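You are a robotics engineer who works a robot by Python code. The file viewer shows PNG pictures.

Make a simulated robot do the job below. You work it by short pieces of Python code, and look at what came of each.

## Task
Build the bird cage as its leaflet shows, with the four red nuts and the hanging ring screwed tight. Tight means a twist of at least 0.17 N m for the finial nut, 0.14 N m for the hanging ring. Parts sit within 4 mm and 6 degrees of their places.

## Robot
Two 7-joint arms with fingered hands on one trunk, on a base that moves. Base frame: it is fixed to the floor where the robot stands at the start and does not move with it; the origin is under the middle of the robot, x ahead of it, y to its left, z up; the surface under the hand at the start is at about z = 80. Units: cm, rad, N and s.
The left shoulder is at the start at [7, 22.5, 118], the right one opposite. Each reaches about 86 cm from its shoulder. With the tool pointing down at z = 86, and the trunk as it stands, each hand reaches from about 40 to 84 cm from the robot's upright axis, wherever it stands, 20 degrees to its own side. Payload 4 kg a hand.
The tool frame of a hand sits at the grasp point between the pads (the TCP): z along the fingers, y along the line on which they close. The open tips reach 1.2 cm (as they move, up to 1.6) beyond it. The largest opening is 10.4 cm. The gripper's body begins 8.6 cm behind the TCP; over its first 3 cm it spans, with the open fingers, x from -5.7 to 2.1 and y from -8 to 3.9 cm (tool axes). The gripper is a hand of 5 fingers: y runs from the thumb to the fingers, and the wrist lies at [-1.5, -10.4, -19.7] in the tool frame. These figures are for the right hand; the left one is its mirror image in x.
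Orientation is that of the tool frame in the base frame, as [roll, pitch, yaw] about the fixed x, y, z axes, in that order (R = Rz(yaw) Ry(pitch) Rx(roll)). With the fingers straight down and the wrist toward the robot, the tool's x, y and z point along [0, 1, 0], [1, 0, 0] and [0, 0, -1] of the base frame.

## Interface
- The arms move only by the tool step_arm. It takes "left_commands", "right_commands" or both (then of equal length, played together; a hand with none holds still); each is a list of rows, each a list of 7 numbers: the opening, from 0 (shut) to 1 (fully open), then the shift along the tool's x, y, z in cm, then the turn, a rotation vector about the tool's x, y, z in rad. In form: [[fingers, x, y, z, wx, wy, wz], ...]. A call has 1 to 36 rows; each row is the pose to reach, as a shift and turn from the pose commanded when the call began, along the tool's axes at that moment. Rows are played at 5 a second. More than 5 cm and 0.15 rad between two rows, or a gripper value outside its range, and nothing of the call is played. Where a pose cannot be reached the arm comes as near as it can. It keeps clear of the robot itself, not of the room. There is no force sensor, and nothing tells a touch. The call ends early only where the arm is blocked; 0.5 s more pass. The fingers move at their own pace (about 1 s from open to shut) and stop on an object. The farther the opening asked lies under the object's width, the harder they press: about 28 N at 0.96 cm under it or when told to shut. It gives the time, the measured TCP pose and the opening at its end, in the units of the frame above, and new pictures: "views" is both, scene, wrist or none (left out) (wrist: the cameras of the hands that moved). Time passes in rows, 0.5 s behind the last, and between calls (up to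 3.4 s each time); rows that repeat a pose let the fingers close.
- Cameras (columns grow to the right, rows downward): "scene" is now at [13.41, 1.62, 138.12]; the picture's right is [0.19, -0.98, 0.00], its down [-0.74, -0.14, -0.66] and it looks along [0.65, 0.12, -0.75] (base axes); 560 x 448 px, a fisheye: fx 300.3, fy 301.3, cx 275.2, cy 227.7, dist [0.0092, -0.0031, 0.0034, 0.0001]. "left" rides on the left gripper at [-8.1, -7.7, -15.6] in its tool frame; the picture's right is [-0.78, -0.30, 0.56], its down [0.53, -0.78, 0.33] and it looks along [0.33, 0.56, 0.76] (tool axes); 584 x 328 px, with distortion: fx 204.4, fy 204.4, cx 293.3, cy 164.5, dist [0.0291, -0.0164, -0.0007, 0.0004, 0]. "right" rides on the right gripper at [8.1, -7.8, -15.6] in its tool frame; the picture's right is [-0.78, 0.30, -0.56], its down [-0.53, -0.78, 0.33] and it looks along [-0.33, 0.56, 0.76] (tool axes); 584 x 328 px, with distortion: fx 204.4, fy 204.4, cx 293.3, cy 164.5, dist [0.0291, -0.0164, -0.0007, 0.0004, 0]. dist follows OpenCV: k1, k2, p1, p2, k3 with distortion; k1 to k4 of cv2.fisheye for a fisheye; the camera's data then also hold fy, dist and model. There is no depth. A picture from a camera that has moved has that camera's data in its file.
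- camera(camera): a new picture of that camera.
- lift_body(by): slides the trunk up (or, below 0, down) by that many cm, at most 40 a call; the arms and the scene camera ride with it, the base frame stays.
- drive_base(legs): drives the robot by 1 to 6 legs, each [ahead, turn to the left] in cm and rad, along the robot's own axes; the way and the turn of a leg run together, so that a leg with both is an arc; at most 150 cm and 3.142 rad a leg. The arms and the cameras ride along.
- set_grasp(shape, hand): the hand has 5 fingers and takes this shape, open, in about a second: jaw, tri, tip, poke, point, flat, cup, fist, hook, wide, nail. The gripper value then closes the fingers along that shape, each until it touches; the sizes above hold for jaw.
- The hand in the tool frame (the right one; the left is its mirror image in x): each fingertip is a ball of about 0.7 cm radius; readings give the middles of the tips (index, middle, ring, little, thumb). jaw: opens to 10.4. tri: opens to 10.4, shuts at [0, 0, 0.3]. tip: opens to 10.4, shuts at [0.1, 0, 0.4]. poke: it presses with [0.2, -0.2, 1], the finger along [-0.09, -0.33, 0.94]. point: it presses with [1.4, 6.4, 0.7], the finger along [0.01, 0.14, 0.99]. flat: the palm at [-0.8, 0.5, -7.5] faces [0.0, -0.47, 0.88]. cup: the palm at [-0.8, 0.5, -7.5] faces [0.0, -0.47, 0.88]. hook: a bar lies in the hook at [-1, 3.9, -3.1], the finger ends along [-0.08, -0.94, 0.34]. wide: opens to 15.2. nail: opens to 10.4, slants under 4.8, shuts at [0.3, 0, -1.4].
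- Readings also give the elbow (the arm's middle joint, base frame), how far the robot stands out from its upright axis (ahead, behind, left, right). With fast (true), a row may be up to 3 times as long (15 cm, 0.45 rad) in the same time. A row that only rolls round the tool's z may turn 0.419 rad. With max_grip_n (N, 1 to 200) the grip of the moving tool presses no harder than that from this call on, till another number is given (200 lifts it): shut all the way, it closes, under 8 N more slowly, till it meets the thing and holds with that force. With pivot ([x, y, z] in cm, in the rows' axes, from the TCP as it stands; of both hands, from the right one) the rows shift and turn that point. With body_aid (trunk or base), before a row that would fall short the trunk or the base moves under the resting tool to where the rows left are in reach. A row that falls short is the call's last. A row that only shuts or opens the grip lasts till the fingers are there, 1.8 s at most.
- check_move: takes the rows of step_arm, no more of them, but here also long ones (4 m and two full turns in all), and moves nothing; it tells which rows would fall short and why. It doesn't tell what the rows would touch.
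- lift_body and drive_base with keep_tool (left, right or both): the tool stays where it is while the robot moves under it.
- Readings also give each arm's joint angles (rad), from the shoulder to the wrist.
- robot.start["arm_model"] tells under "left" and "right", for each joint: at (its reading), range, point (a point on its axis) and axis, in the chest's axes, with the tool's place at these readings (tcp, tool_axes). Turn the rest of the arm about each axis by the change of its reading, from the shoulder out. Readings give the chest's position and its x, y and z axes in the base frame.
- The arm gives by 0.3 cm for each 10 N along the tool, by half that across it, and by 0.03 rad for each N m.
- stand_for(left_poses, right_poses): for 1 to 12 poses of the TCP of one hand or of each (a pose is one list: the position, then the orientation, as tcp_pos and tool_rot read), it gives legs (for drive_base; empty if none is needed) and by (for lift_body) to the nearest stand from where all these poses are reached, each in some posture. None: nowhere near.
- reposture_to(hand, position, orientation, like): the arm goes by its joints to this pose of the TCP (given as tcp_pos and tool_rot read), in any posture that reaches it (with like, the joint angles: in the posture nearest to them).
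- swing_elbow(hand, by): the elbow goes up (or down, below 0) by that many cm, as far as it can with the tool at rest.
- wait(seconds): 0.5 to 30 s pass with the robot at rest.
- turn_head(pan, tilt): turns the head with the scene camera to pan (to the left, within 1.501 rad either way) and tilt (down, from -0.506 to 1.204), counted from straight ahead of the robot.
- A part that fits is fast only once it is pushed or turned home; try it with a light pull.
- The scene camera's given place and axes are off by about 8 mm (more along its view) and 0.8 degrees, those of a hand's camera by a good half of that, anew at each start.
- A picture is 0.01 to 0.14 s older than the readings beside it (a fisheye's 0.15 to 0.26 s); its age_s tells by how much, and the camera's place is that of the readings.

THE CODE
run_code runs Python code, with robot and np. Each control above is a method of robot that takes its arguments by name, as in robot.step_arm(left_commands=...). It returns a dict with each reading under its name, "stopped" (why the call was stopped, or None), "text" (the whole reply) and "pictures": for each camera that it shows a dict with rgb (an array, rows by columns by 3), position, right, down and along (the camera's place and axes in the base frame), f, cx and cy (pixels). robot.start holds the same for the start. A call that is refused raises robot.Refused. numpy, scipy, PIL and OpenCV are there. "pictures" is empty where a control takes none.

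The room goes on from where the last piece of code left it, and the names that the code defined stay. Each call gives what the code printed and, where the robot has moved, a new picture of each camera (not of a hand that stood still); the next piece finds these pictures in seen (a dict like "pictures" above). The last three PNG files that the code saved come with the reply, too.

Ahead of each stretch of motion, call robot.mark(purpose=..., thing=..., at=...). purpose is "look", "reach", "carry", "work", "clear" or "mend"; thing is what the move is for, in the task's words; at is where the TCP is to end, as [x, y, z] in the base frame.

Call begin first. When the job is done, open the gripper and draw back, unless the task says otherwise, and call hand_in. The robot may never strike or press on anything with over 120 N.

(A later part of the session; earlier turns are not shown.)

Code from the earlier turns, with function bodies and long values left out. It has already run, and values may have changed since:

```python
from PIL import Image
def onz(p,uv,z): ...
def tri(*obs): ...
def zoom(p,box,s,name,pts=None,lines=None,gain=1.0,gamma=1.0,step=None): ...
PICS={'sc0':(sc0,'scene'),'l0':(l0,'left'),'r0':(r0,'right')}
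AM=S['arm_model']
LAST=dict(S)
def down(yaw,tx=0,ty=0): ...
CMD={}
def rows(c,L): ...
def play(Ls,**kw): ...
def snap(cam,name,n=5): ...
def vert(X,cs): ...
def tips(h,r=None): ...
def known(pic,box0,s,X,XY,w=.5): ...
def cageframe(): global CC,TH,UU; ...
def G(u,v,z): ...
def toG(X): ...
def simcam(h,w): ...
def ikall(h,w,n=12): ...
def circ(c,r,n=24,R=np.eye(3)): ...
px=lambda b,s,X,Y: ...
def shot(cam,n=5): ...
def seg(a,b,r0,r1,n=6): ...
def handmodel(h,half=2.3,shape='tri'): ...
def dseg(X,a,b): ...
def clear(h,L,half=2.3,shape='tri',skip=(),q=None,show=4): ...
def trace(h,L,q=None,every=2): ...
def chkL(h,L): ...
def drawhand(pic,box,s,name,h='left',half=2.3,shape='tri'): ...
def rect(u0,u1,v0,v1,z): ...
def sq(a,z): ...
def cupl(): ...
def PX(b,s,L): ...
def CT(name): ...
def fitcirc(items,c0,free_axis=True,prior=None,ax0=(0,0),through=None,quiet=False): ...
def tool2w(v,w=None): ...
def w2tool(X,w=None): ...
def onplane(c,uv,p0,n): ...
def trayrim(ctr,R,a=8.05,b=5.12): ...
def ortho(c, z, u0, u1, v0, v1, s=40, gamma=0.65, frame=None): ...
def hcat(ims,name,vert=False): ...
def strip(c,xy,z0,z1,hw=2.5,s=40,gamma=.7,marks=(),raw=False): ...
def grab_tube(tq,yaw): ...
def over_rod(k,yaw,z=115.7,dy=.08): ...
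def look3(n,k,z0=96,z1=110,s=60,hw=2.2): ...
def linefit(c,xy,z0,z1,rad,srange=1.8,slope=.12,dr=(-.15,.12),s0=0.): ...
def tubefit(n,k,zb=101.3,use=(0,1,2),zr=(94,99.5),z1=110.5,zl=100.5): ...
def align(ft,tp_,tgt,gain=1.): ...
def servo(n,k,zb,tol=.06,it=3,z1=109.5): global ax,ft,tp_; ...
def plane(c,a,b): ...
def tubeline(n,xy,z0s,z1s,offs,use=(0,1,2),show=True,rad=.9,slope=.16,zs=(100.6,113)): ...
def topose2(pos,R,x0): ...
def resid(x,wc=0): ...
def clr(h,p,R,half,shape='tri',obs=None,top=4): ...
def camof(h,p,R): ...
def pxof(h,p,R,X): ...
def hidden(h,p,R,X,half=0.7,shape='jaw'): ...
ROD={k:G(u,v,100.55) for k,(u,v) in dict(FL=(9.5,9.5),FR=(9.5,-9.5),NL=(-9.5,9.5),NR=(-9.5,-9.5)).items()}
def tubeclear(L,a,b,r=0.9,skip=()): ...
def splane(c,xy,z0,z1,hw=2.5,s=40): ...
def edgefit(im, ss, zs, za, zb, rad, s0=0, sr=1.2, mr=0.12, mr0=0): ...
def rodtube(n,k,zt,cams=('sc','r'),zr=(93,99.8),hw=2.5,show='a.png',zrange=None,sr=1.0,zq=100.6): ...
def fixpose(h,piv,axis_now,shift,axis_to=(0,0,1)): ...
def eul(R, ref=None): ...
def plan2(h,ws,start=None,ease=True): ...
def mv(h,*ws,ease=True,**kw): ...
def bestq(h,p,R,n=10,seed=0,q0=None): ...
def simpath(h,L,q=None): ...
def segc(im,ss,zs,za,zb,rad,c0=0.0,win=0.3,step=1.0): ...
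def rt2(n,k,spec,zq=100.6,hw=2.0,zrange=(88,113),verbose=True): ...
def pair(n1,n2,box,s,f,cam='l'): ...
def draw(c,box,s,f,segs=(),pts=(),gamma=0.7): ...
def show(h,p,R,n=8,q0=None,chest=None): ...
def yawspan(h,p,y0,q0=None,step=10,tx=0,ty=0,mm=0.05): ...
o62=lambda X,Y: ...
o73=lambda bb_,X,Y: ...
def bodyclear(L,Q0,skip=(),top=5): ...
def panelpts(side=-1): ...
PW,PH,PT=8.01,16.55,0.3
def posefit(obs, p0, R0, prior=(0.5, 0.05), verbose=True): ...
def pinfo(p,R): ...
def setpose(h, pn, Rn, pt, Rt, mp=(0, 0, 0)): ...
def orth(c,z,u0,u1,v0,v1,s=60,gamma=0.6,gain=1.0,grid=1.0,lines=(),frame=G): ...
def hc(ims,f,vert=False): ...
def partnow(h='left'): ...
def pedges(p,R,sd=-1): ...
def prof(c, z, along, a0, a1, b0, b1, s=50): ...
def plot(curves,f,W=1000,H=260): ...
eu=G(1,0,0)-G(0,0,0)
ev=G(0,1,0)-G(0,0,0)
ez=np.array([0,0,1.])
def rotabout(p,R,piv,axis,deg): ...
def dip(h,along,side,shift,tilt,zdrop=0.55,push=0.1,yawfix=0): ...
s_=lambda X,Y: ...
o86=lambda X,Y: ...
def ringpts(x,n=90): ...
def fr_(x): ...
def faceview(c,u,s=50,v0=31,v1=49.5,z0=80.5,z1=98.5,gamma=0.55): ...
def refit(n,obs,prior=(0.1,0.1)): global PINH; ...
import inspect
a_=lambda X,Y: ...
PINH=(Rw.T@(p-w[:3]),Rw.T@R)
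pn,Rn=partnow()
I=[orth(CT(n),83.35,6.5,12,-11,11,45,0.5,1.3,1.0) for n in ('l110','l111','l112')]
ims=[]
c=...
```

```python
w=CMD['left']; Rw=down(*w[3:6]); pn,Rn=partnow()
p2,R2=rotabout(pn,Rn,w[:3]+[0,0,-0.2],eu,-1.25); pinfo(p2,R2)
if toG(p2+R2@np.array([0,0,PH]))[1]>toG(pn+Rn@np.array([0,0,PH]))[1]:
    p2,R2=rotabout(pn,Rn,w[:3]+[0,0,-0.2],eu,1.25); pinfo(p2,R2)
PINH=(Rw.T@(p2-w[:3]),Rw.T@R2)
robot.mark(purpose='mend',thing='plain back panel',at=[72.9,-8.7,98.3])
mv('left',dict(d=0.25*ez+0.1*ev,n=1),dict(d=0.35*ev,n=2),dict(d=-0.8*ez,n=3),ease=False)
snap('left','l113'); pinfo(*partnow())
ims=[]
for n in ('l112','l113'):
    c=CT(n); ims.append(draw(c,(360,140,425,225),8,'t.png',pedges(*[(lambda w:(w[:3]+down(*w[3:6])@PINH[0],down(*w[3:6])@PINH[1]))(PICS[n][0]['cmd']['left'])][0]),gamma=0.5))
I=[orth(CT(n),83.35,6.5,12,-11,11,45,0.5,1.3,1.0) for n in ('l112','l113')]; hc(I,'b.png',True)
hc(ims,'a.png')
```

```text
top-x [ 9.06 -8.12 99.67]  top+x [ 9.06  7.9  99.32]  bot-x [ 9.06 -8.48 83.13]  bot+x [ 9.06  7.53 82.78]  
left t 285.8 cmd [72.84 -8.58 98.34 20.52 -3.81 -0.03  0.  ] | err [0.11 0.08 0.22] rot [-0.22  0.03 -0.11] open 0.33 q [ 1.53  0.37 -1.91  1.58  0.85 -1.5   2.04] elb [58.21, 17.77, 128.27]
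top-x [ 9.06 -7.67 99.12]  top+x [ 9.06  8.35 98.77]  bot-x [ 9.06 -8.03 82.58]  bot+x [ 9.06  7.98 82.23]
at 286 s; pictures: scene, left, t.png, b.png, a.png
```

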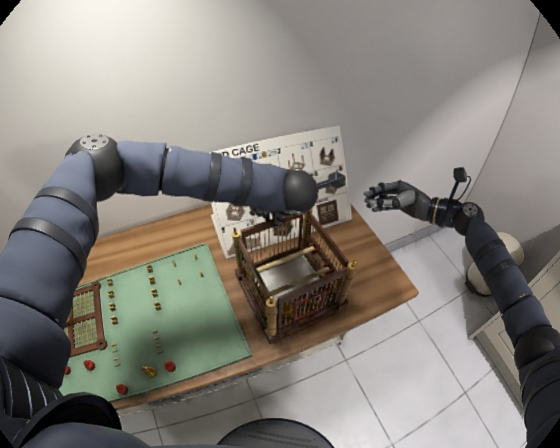

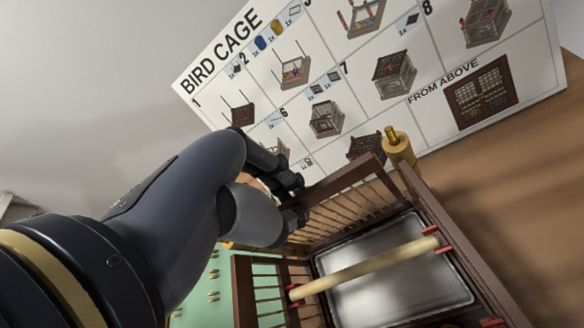

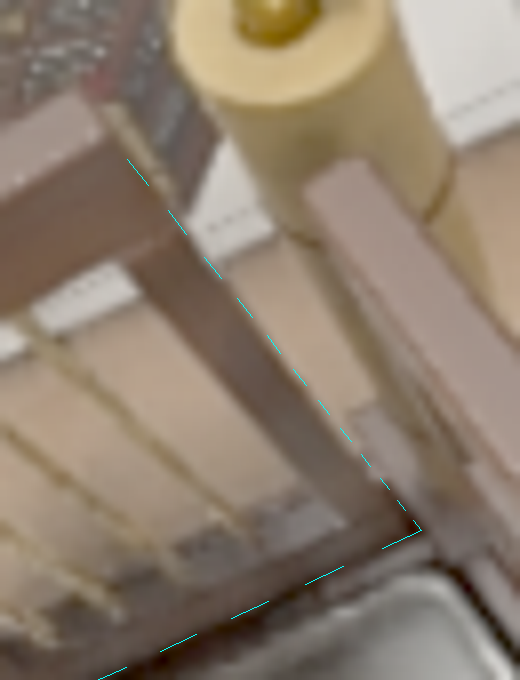

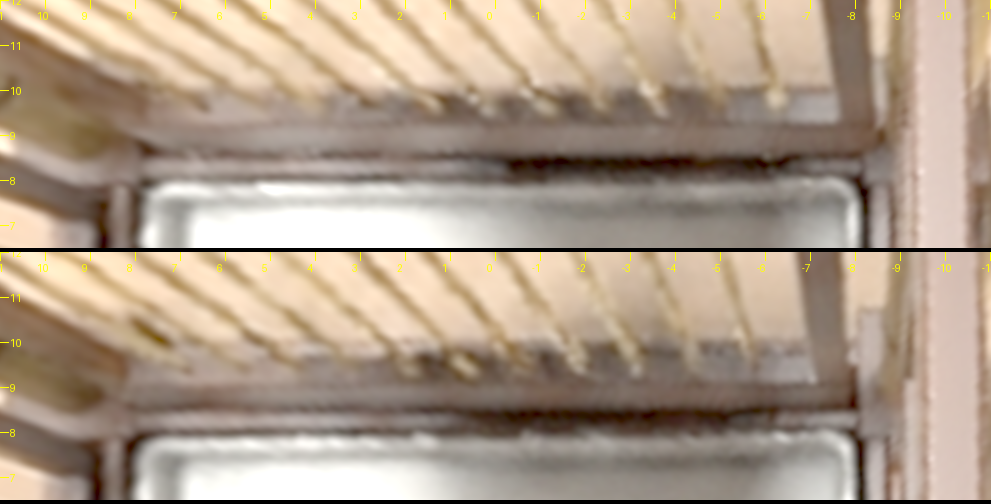

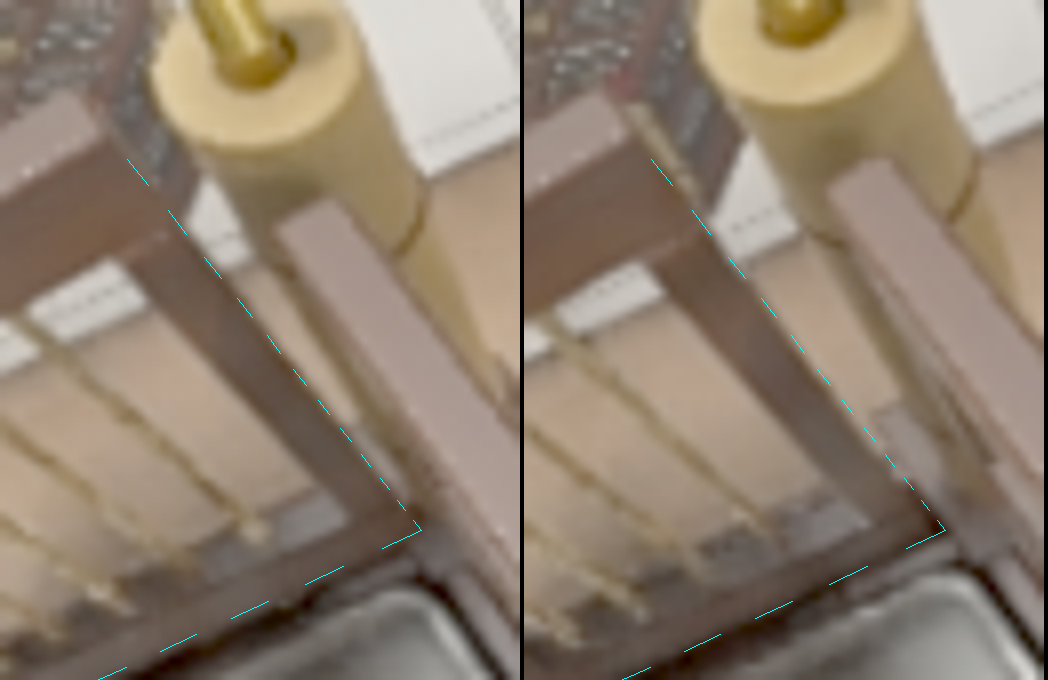

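```python
pn,Rn=partnow(); foot=pn+Rn@np.array([0,0,PH]); Rt=down(TH)
pt=G(9.08,-0.08,81.4)-Rt@np.array([0,0,PH]); w2=setpose('left',pn,Rn,pt,Rt); w2['n']=4; print(w2['p'])
robot.mark(purpose='carry',thing='plain back panel',at=[float(x) for x in w2['p']])
mv('left',w2,ease=False); snap('left','l114'); c=CT('l114'); pn,Rn=partnow()
draw(c,(270,110,440,280),6,'a.png',pedges(pn,Rn),[(ROD['FR'],'FR'),(ROD['FL'],'FL')],gamma=0.55)
```

```text
[73.   -8.95 97.34]
left t 286.9 cmd [73.   -8.95 97.34 20.52 -3.83  1.22  0.  ] | err [0.   0.02 0.18] rot [ 0.09 -0.13 -0.  ] open 0.33 q [ 1.51  0.33 -1.92  1.53  0.86 -1.5   2.02] elb [58.01, 16.46, 127.54]
at 287 s; pictures: scene, left, a.png
```

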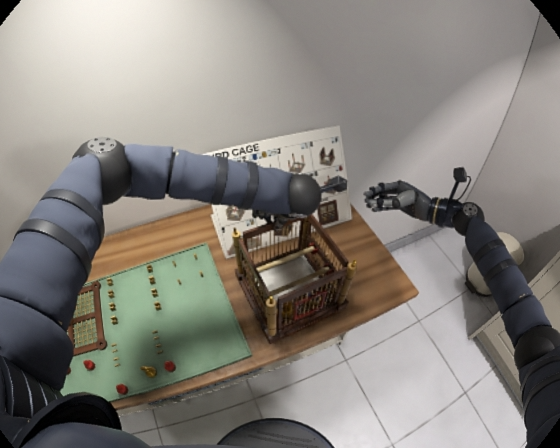

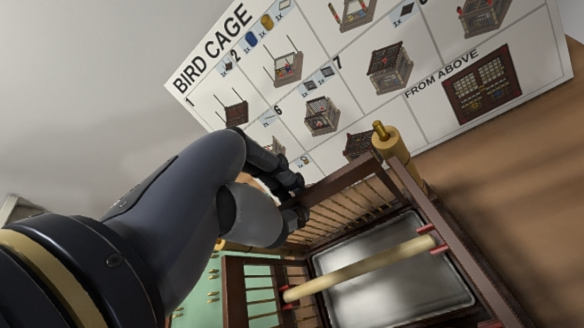

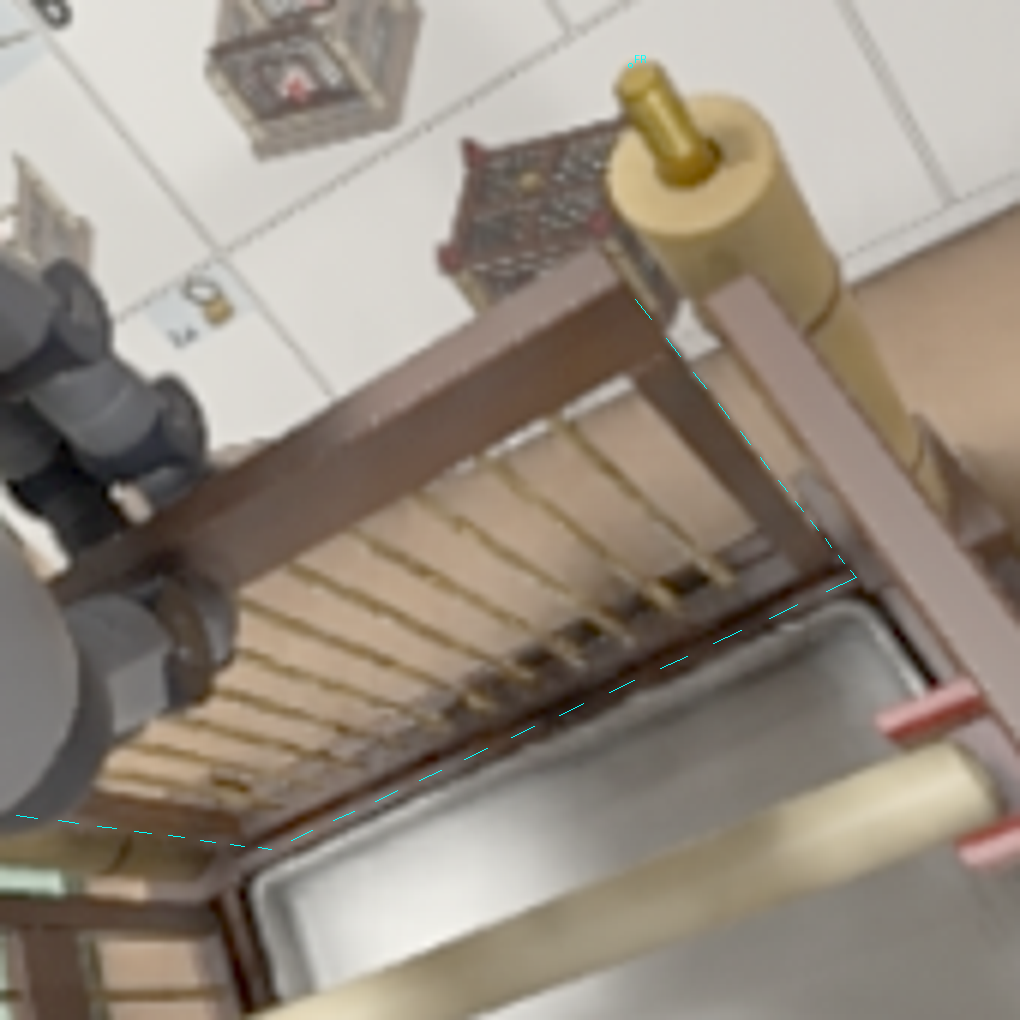

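```python
ims=[]
for n in ('l84','l86','l87','l103','l109'):
    c=CT(n); print(n,np.round(c['position'],1),PICS[n][0]['cmd']['left'].round(1))
    ims.append(Image.fromarray(c['rgb']))
O=Image.new('RGB',(584*2,328*3))
for i,I in enumerate(ims): O.paste(I,((i%2)*584,(i//2)*328))
O.save('a.png'); print([k for k in PICS][-40:])
```

```text
l84 [ 73.6  42.3 116.4] [  68.2   32.1  101.  -161.7   -2.5    0.     0.2]
l86 [ 73.5  42.3 112. ] [  68.2   32.1   96.7 -161.7   -2.5    0.     0. ]
l87 [ 73.5  42.3 114.6] [  68.2   32.1   99.3 -161.7   -2.5    0.     0. ]
l103 [ 55.1  19.3 116.4] [ 60.4  29.5 101.   18.3  -2.5   0.    0.2]
l109 [ 58.7  20.6 116.4] [ 64.1  30.8 101.   18.3  -2.5   0.    0.2]
['l86', 'l87', 'l88', 'sc88', 'l89', 'sc89', 'l90', 'l91', 'sc91', 'l92', 'l93', 'l94', 'l95', 'l96', 'sc96', 'l97', 'sc97', 'l98', 'sc98', 'l99', 'l100', 'sc100', 'l101', 'l102', 'sc102', 'l103', 'l104', 'sc104', 'l105', 'sc105', 'l106', 'l107', 'l108', 'l109', 'l110', 'sc110', 'l111', 'l112', 'l113', 'l114']
at 287 s; pictures: a.png
```

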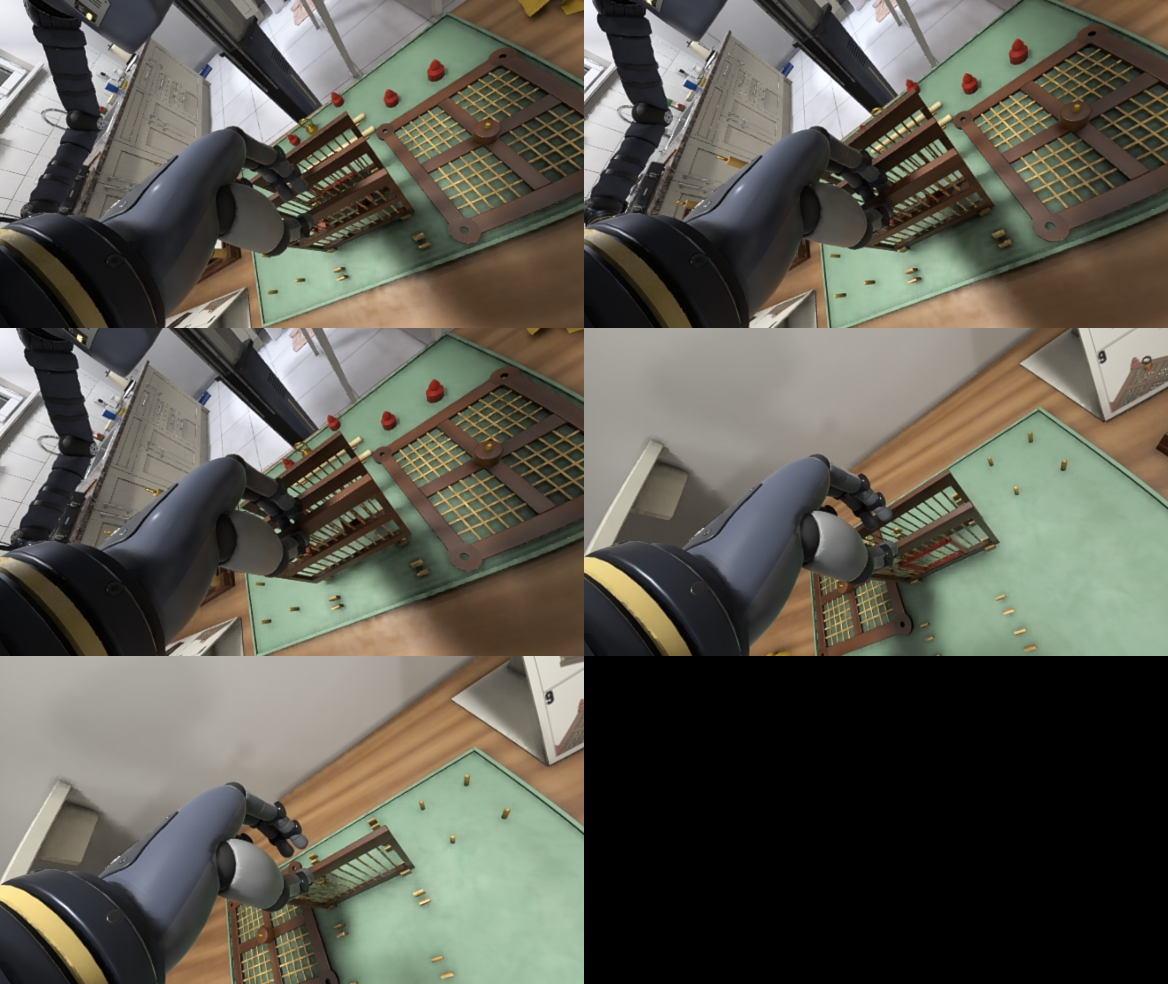

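```python
zoom(CT('l86'),(360,15,584,255),4.5,'a.png',gamma=0.7)
ims=[draw(CT('l86'),(465,90,515,140),10,'t.png',gamma=0.6),draw(CT('l84'),(462,105,512,155),10,'t.png',gamma=0.6),]
ims2=[draw(CT('l103'),(237,235,287,285),10,'t.png',gamma=0.6),draw(CT('l109'),(240,255,290,305),10,'t.png',gamma=0.6),]
hc(ims,'b.png');hc(ims2,'c.png')
```

```text
at 287 s; pictures: t.png, b.png, c.png
```

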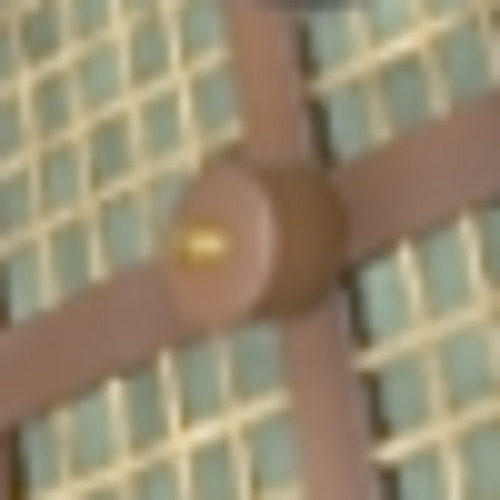

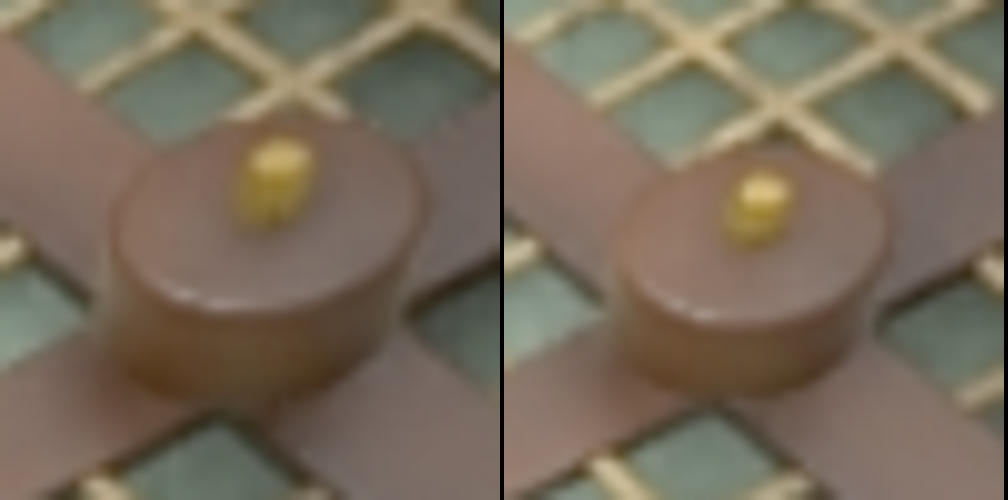

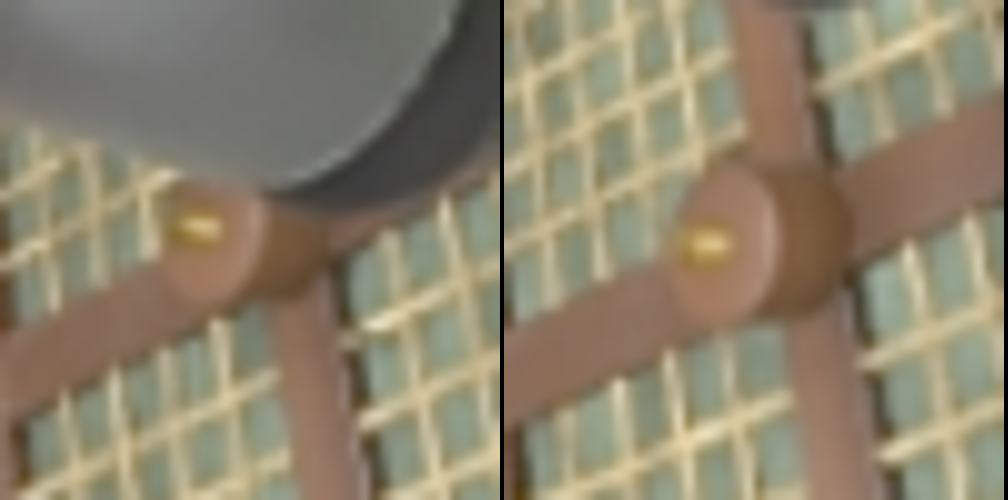

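View a.png

```text
The path a.png is not an absolute path, it should start with `/`. Maybe you meant /a.png?
```

```python
import os; print(os.getcwd()); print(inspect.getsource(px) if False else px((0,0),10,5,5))
o86=lambda X,Y:px((465,90),10,X,Y); o84=lambda X,Y:px((462,105),10,X-504,Y); o103=lambda X,Y:px((237,235),10,X,Y); o109=lambda X,Y:px((240,255),10,X-504,Y)
tip=tri((CT('l86'),o86(280,160)),(CT('l84'),o84(764,190)),(CT('l103'),o103(178,228)),(CT('l109'),o109(688,243))); print(tip)
ctr=tri((CT('l86'),o86(268,212)),(CT('l84'),o84(754,232)),(CT('l103'),o103(212,232)),(CT('l109'),o109(724,243))); print(ctr)
zoom(CT('l86'),(360,15,584,255),4.5,'a.png',gamma=0.7)
```

```text
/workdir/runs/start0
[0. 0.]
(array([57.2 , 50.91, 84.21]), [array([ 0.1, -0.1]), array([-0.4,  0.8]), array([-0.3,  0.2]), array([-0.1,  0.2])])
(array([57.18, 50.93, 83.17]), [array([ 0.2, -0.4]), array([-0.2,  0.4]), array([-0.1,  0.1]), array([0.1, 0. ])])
at 287 s; pictures: a.png
```

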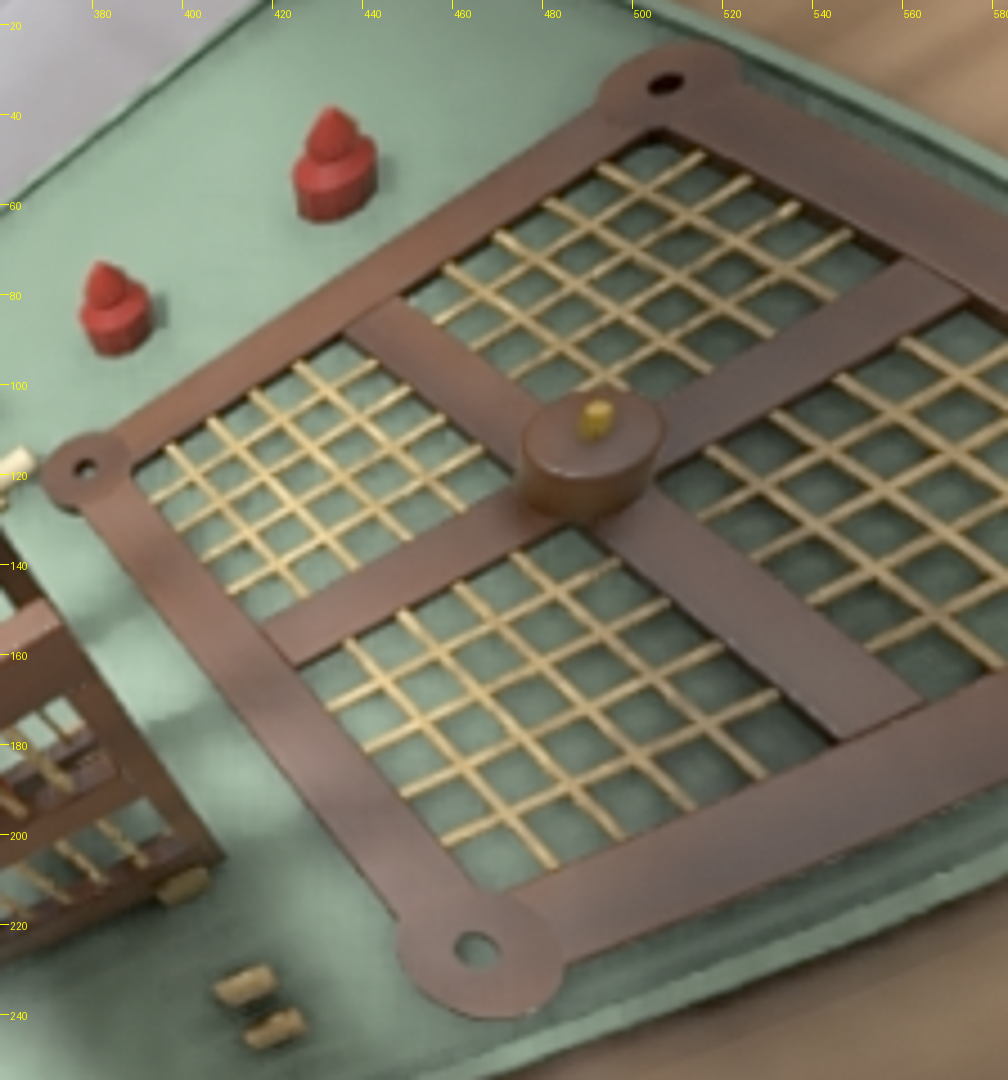

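```python
z86=lambda X,Y:px((360,15),4.5,X,Y)
c=CT('l86')
for z in (81.3,81.5,81.7):
    H=[onz(c,z86(*q),z) for q in ((86,467),(665,84),(477,949))]
    print(z,[h.round(2) for h in H],np.linalg.norm(H[0]-H[1]).round(2),np.linalg.norm(H[0]-H[2]).round(2),((H[1]+H[2])/2).round(2), np.degrees(np.arctan2(*(H[2]-H[0])[1::-1])).round(2),np.degrees(np.arctan2(*(H[1]-H[0])[1::-1])).round(2))
RC=np.array([57.19,50.92,0]); YR=np.radians(18.3)
GR=lambda u,v,z=0: RC+u*np.array([np.cos(YR),np.sin(YR),0])+v*np.array([-np.sin(YR),np.cos(YR),0])+z*ez
I=orth(c,81.5,-12,12,-12,12,40,0.7,1.1,1.0,frame=GR); I.save('a.png')
hc([orth(CT(n),83.17,-2.5,2.5,-2.5,2.5,65,0.6,1.1,0.5,frame=GR) for n in ('l86','l84','l109')],'b.png')
```

```text
81.3 [array([51.2 , 38.84, 81.3 ]), array([45.33, 56.96, 81.3 ]), array([69.37, 44.68, 81.3 ])] 19.05 19.09 [57.35 50.82 81.3 ] 17.83 107.93
81.5 [array([51.34, 38.86, 81.5 ]), array([45.51, 56.87, 81.5 ]), array([69.4 , 44.67, 81.5 ])] 18.93 18.97 [57.46 50.77 81.5 ] 17.83 107.93
81.7 [array([51.49, 38.88, 81.7 ]), array([45.7 , 56.77, 81.7 ]), array([69.42, 44.65, 81.7 ])] 18.8 18.84 [57.56 50.71 81.7 ] 17.83 107.93
at 287 s; pictures: a.png, b.png
```

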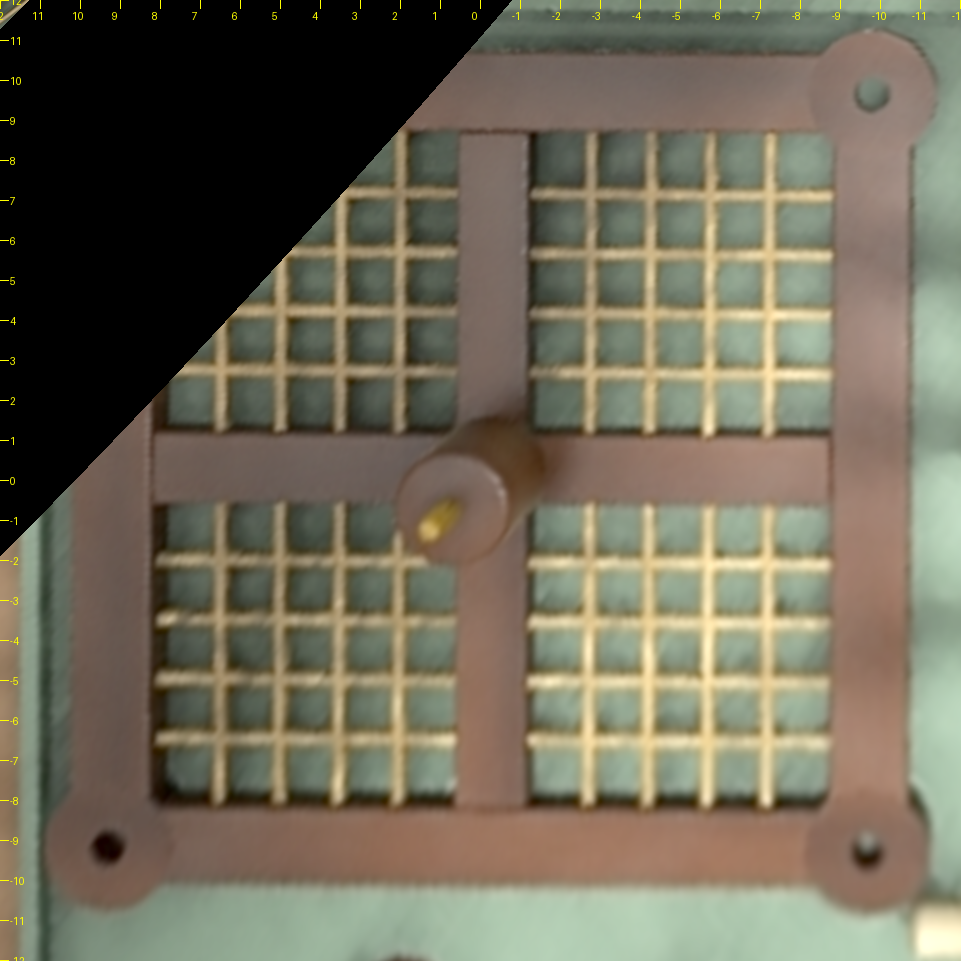

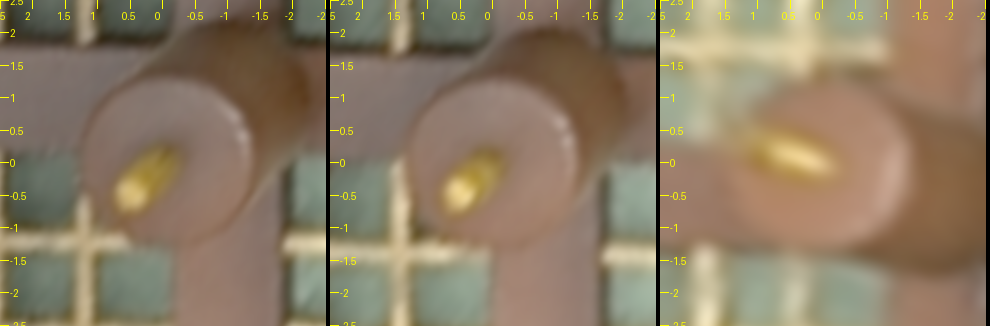

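```python
print(np.array(AM['left']['range']))
```

```text
[[-1.15  2.97]
 [-0.4   2.57]
 [-2.57  2.57]
 [ 0.03  2.51]
 [-2.86  2.86]
 [-2.01  2.01]
 [-3.    3.  ]]
at 287 s; pictures: none, as the robot has not moved
```

```python
T={'roof':(57.3,50.85,82.6),'n1':(43.4,48.95,82),'n2':(45.2,41.3,82),'n3':(39.5,30.9,82),'n4':(45.46,18.8,82),'ring':(44,23.55,82),
   'FL':G(9.5,9.5,100),'FR':G(9.5,-9.5,100),'NL':G(-9.5,9.5,100),'NR':G(-9.5,-9.5,100),'C':G(0,0,102)}
for dz in (0,5,10,14):
    print(dz,{k:yawspan('left',np.array(p,float)-dz*ez,-40,mm=0.08) for k,p in T.items()})
print(LAST['text'])
```

```text
0 {'roof': [-300, 20], 'n1': [-270, -40], 'n2': [-40, -40], 'n3': [-80, 70], 'n4': [-60, 110], 'ring': [-60, 120], 'FL': [-190, 90], 'FR': [-110, 60], 'NL': [-270, 40], 'NR': [-190, 60], 'C': [-200, 80]}
5 {'roof': [-90, 20], 'n1': [-70, -40], 'n2': None, 'n3': [-60, 140], 'n4': [-80, 120], 'ring': [-290, 130], 'FL': [-210, 90], 'FR': [-110, 50], 'NL': [-270, 40], 'NR': [-180, 60], 'C': [-210, 80]}
10 {'roof': [-60, 0], 'n1': None, 'n2': None, 'n3': [-70, 150], 'n4': [-300, 130], 'ring': [-60, 140], 'FL': [-210, 100], 'FR': [-100, 50], 'NL': [-270, 40], 'NR': [-170, 60], 'C': [-220, 80]}
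14 {'roof': [-40, 150], 'n1': None, 'n2': None, 'n3': [-80, 160], 'n4': [-300, 140], 'ring': [-80, 150], 'FL': [-200, 90], 'FR': [-90, 40], 'NL': [-270, 50], 'NR': [-160, 50], 'C': [-210, 30]}
time_s: 286.9
left_tcp_pos: [73.0, -8.93, 97.52]
left_tool_rot: [3.072, -0.022, 1.929]
left_opening: 0.33
left_shape: tri
left_fingertips: [[-0.85, 0.65, 0.42], [0.93, 0.68, 0.33], [2.51, -0.4, -6.6], [3.76, -0.48, -7.0], [0.05, -1.0, 0.21]]
left_joint angles: [1.513, 0.333, -1.918, 1.532, 0.857, -1.499, 2.021]
left_elbow: [58.01, 16.46, 127.54]
right_tcp_pos: [71.01, -30.12, 105.61]
right_tool_rot: [-2.469, -1.292, 0.779]
right_opening: 1.08
right_shape: jaw
right_fingertips: [[0.67, 1.3, 0.41], [-1.11, 1.35, 0.46], [-2.7, 1.45, 0.04], [-4.21, 1.6, -1.17], [-0.03, -1.36, 0.35]]
right_joint angles: [0.805, 0.56, -0.766, 1.154, -1.091, 0.824, -2.857]
right_elbow: [27.58, -47.29, 111.39]
left joints allow a turn about the tool's z of: [1.396, -1.745]
trunk travel left (down, up): [-79.7, 14.3]
robot x, y, heading: [11.97, -2.0, -0.306]
stands out: [70.8, 27.0, 38.9, 46.6]
chest position: [11.75, -1.81, 130.05]
chest axes: [[0.9542, -0.299, -0.0002], [0.299, 0.9542, 0.0], [0.0002, 0.0, 1.0]]
head pan, tilt: [0.188, 0.846]
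at 287 s; pictures: none, as the robot has not moved
```

```python
BOSS=np.array([57.3,50.85,82.6])
def chk(h,L):
    out=[]
    r=robot.check_move(**{h+'_commands':rows(CMD[h],L[:: max(1,int(np.ceil(len(L)/36)))][:-1]+[L[-1]] if len(L)>36 else L)})
    print(r['text'][:600])
for yw in (17.8,0,-20):
    L=plan2('left',[dict(z=97.4,n=1),dict(o=0.2,n=3),dict(z=104,n=2),dict(p=G(9,16,105),tx=-2.5,ty=0,v=4),dict(p=BOSS+[0,-6,12],yaw=yw,o=0.42,v=4.5),dict(p=BOSS+[0,0,4.5],v=3),dict(p=BOSS)])
    print(yw,len(L)); chk('left',L); clear('left',L,half=2.5); 
trace('left',L,every=3)
```

```text
17.8 25
every row is in reach
left fingertips at the last pose, as now bent (base frame): [[58.3, 50.3, 82.3], [57.8, 52.0, 82.3], [55.9, 53.1, 89.3], [55.5, 54.2, 89.7], [56.5, 50.7, 82.5]]
ik err 0.0 margin 0.06 q [ 1.45  1.73 -2.51  1.62 -0.36 -0.34  2.32] elbow [ 30.95  50.08 128.96] [('rodFL', 3.3, 8, (-1.0, 2.0, 0.0)), ('pL', 5.2, 8, (0.0, -2.0, 0.0)), ('onFL', 5.3, 8, (-1.0, 2.0, 0.0)), ('perchF', 6.2, 2, (0.0, -2.0, 0.0))]
0 25
every row is in reach
left fingertips at the last pose, as now bent (base frame): [[58.1, 50.0, 82.3], [58.1, 51.8, 82.3], [56.7, 53.4, 89.3], [56.5, 54.6, 89.7], [56.5, 50.9, 82.5]]
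ik err 6.43 margin 0.01 q [ 1.8   1.89 -2.56  1.52  0.26  0.    1.26] elbow [ 26.31  50.38 126.3 ] [('rodFL', 3.3, 8, (-1.0, 2.0, 0.0)), ('pL', 5.2, 8, (0.0, -2.0, 0.0)), ('onFL', 5.3, 8, (-1.0, 2.0, 0.0)), ('perchF', 6.2, 2, (0.0, -2.0, 0.0))]
-20 25
every row is in reach
left fingertips at the last pose, as now bent (base frame): [[57.7, 49.8, 82.3], [58.3, 51.5, 82.3], [57.6, 53.5, 89.3], [57.9, 54.7, 89.7], [56.5, 51.2, 82.5]]
ik err 0.0 margin 0.19 q [ 0.16  1.62 -1.41  1.34  0.92  0.48  0.67] elbow [ 35.38  48.99 129.68] [('rodFL', 3.3, 8, (-1.0, 2.0, 0.0)), ('pL', 5.2, 8, (0.0, -2.0, 0.0)), ('onFL', 5.3, 8, (-1.0, 2.0, 0.0)), ('perchF', 6.2, 2, (0.0, -2.0, 0.0))]
0 [73.   -8.95 97.38 20.52] [ 1.49  0.34 -1.89  1.53  0.84 -1.51  2.01] 0.0 [ 58.04  16.96 126.96]
3 [73.   -8.95 98.06 20.52] [ 1.46  0.36 -1.81  1.54  0.8  -1.56  1.97] 0.0 [ 57.93  17.51 125.95]
6 [ 72.15  -6.56 103.91  20.52] [ 1.54  0.46 -1.75  1.69  0.86 -1.65  1.93] 0.0 [ 58.    20.83 128.74]
9 [ 68.43   4.06 104.76  20.25] [ 1.57  0.81 -1.77  2.06  0.83 -1.65  1.94] 0.0 [ 54.89  31.94 129.54]
12 [ 65.04  15.93 102.41  10.44] [ 1.48  1.3  -1.79  2.3   0.64 -1.37  1.66] 0.0 [ 44.59  44.25 128.64]
15 [61.78 28.1  99.12 -2.37] [ 1.29  1.77 -1.77  2.27  0.58 -0.79  1.23] 0.0 [ 30.51  50.16 130.99]
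18 [ 58.52  40.28  95.84 -15.19] [ 0.77  1.96 -1.59  1.98  0.98 -0.08  0.61] 0.0 [ 27.36  49.63 137.75]
21 [ 57.3   48.24  90.37 -20.  ] [ 0.22  1.85 -1.4   1.63  0.94  0.38  0.67] 0.0 [ 33.62  48.71 137.15]
24 [ 57.3   50.85  82.6  -20.  ] [ 0.16  1.62 -1.41  1.34  0.92  0.48  0.67] 0.0 [ 35.38  48.99 129.68]
at 287 s; pictures: scene
```

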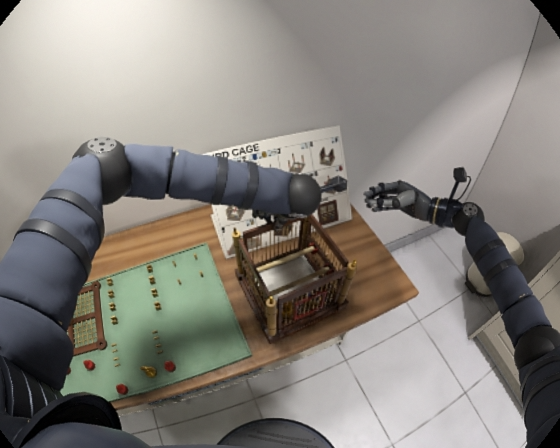

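```python
robot.mark(purpose='clear',thing='plain back panel',at=[73,-8.95,103.5])
mv('left',dict(z=97.35,n=1),dict(o=0.2,n=3),dict(z=103.5,n=3),ease=False); snap('left','l115')
robot.mark(purpose='reach',thing='roof',at=[57.3,50.85,82.6])
L=plan2('left',[dict(p=G(9,16,105),tx=-2.5,ty=0,v=4),dict(p=BOSS+[0,-6,12],yaw=17.8,o=0.42,v=4.5),dict(p=BOSS+[0,0,4.0],v=3)])
play({'left':L}); snap('left','l116'); snap('scene','sc116')
c=CT('l115'); draw(c,(230,100,520,328),3.5,'a.png')
```

```text
left t 289.3 cmd [ 73.    -8.95 103.5   20.52  -3.83   1.22   0.2 ] | err [0.01 0.03 0.08] rot [ 0.05 -0.03 -0.11] open 2.18 q [ 1.59  0.37 -1.85  1.59  0.92 -1.58  1.97] elb [58.17, 17.4, 131.14]
left t 293.2 cmd [57.3  50.85 86.6  17.8  -2.5   0.    0.42] | err [-0.13  0.15  0.12] rot [-0.14  0.08 -0.43] open 4.29 q [ 1.65  1.95 -2.44  1.71  0.3  -0.33  1.43] elb [24.16, 50.3, 127.97]
at 293 s; pictures: scene, left, a.png
```

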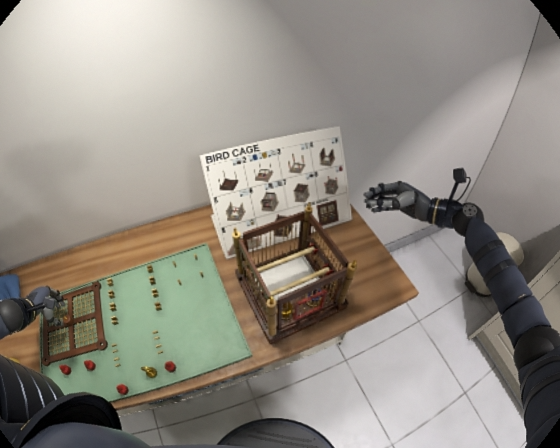

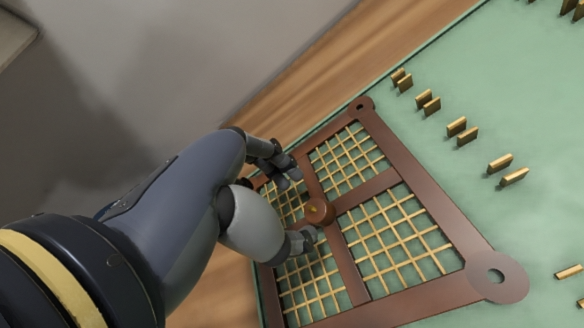

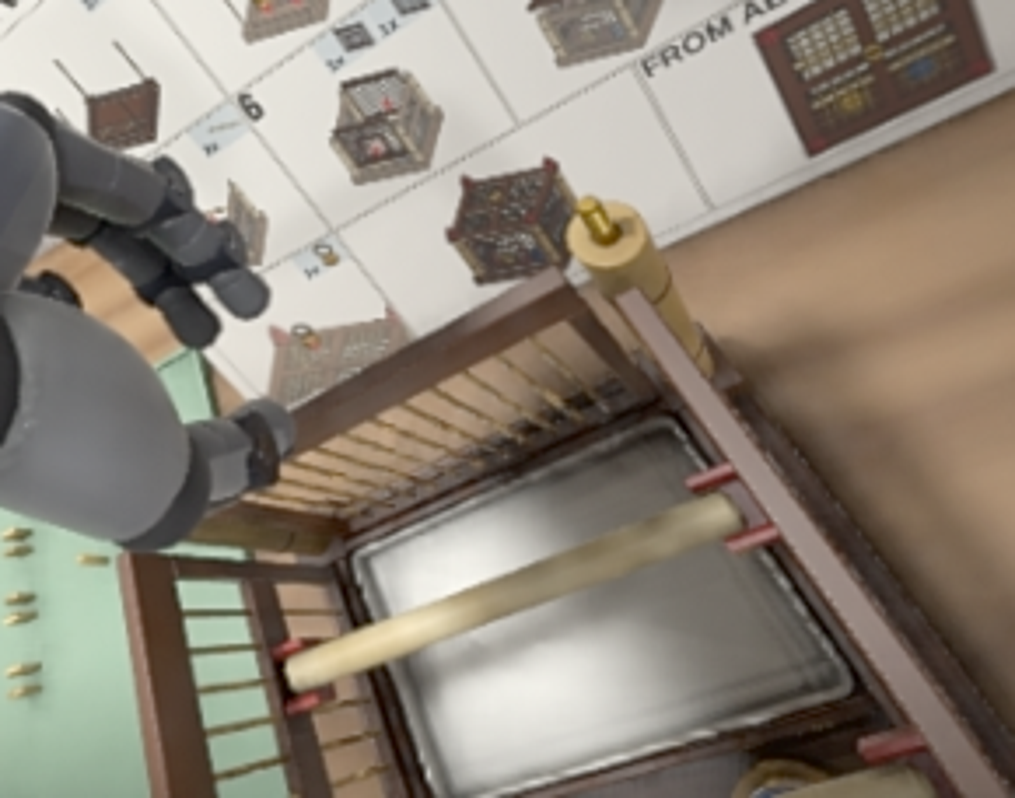

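```python
c=CT('l115'); I=orth(c,98.2,-1,12,-12,12,40,0.6,1.1,1.0); I.save('a.png')
c=CT('l116'); I=orth(c,81.45,-12,12,-12,12,40,0.7,1.1,1.0,frame=GR); I.save('b.png')
draw(c,(290,180,350,240),12,'c.png',gamma=0.6)
```

```text
at 293 s; pictures: a.png, b.png, c.png
```

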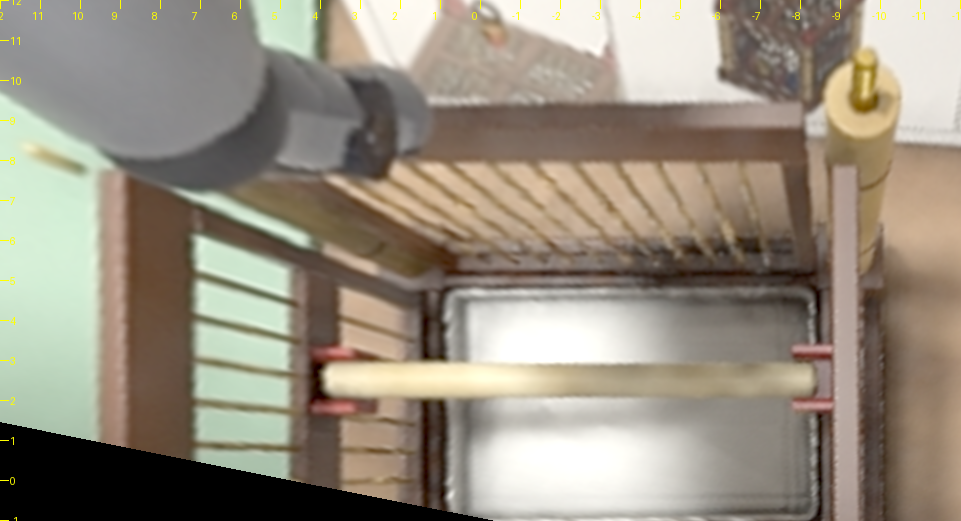

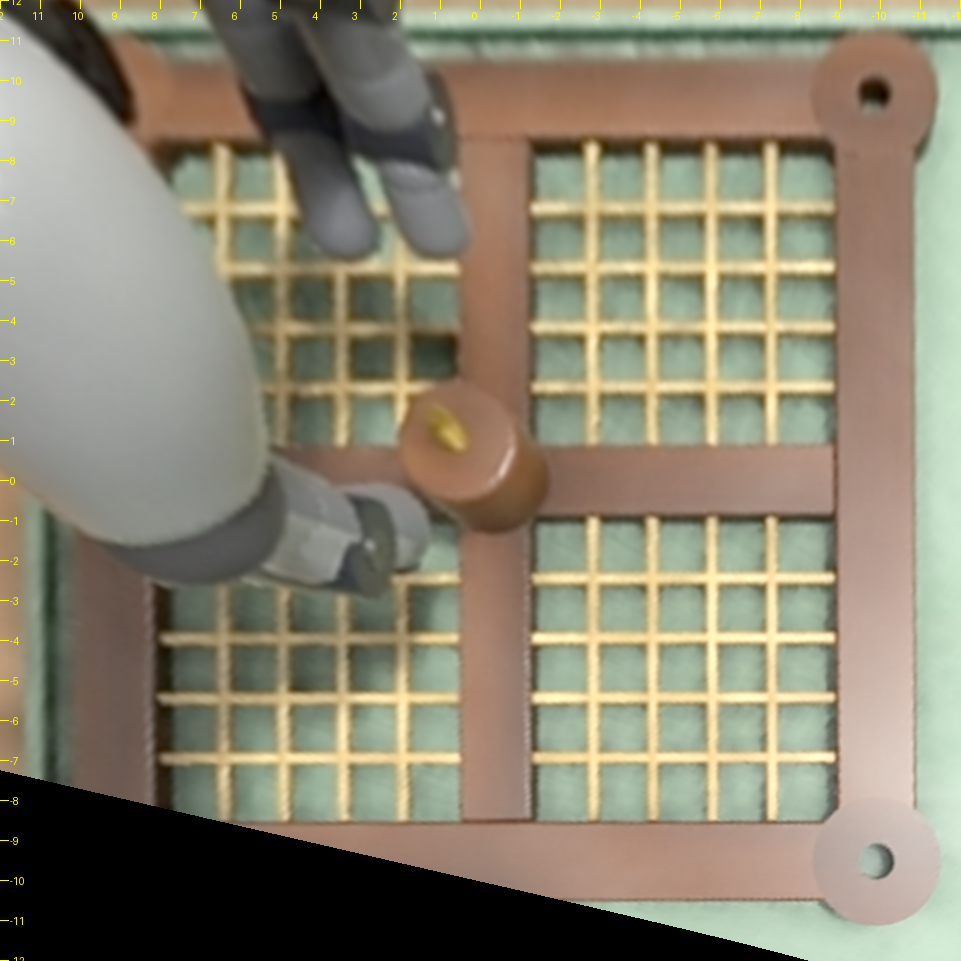

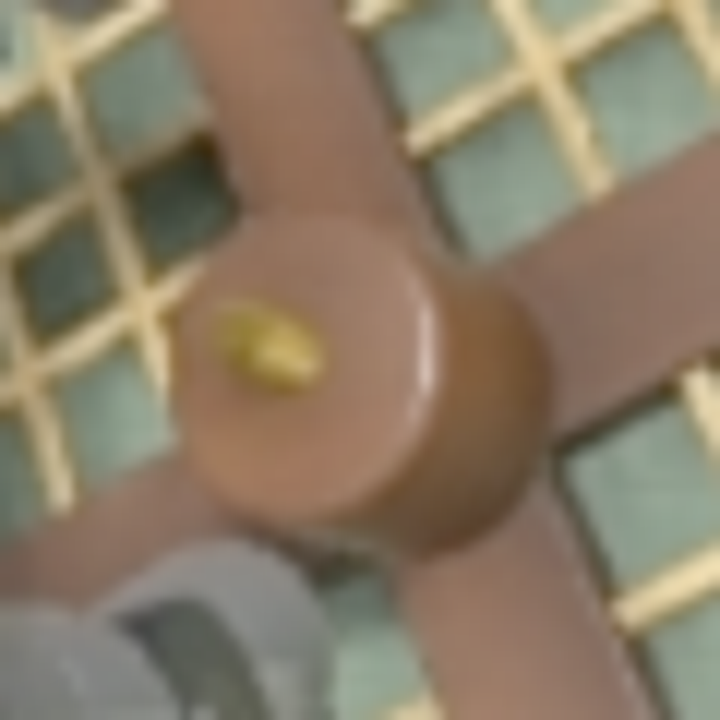

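```python
robot.mark(purpose='reach',thing='roof',at=[57.2,50.5,82.7])
mv('left',dict(p=[57.2,50.5,84.6],yaw=18.4,tx=-2.0,o=0.38,n=2),dict(z=82.7,n=2),dict(o=0.27,n=2),dict(o=0.165,n=4),ease=False,max_grip_n=14)
print(LAST['left_fingertips']); snap('left','l117'); c=CT('l117')
I=orth(c,81.65,-12,12,-12,12,40,0.7,1.1,1.0,frame=GR); I.save('b.png'); draw(c,(260,160,350,250),9,'c.png',gamma=0.6)
```

```text
left t 296.8 cmd [57.2  50.5  82.7  18.4  -2.    0.    0.17] | err [-0.03  0.03  0.02] rot [-0.13  0.04  0.12] open 2.19 q [ 1.5   1.71 -2.58  1.61 -0.35 -0.36  2.34] elb [31.47, 50.0, 129.61]
[[-0.79, 1.74, 0.38], [0.93, 1.87, 0.42], [2.49, -0.56, -6.42], [3.63, -0.72, -6.93], [0.02, -1.71, 0.13]]
at 297 s; pictures: scene, left, b.png, c.png
```

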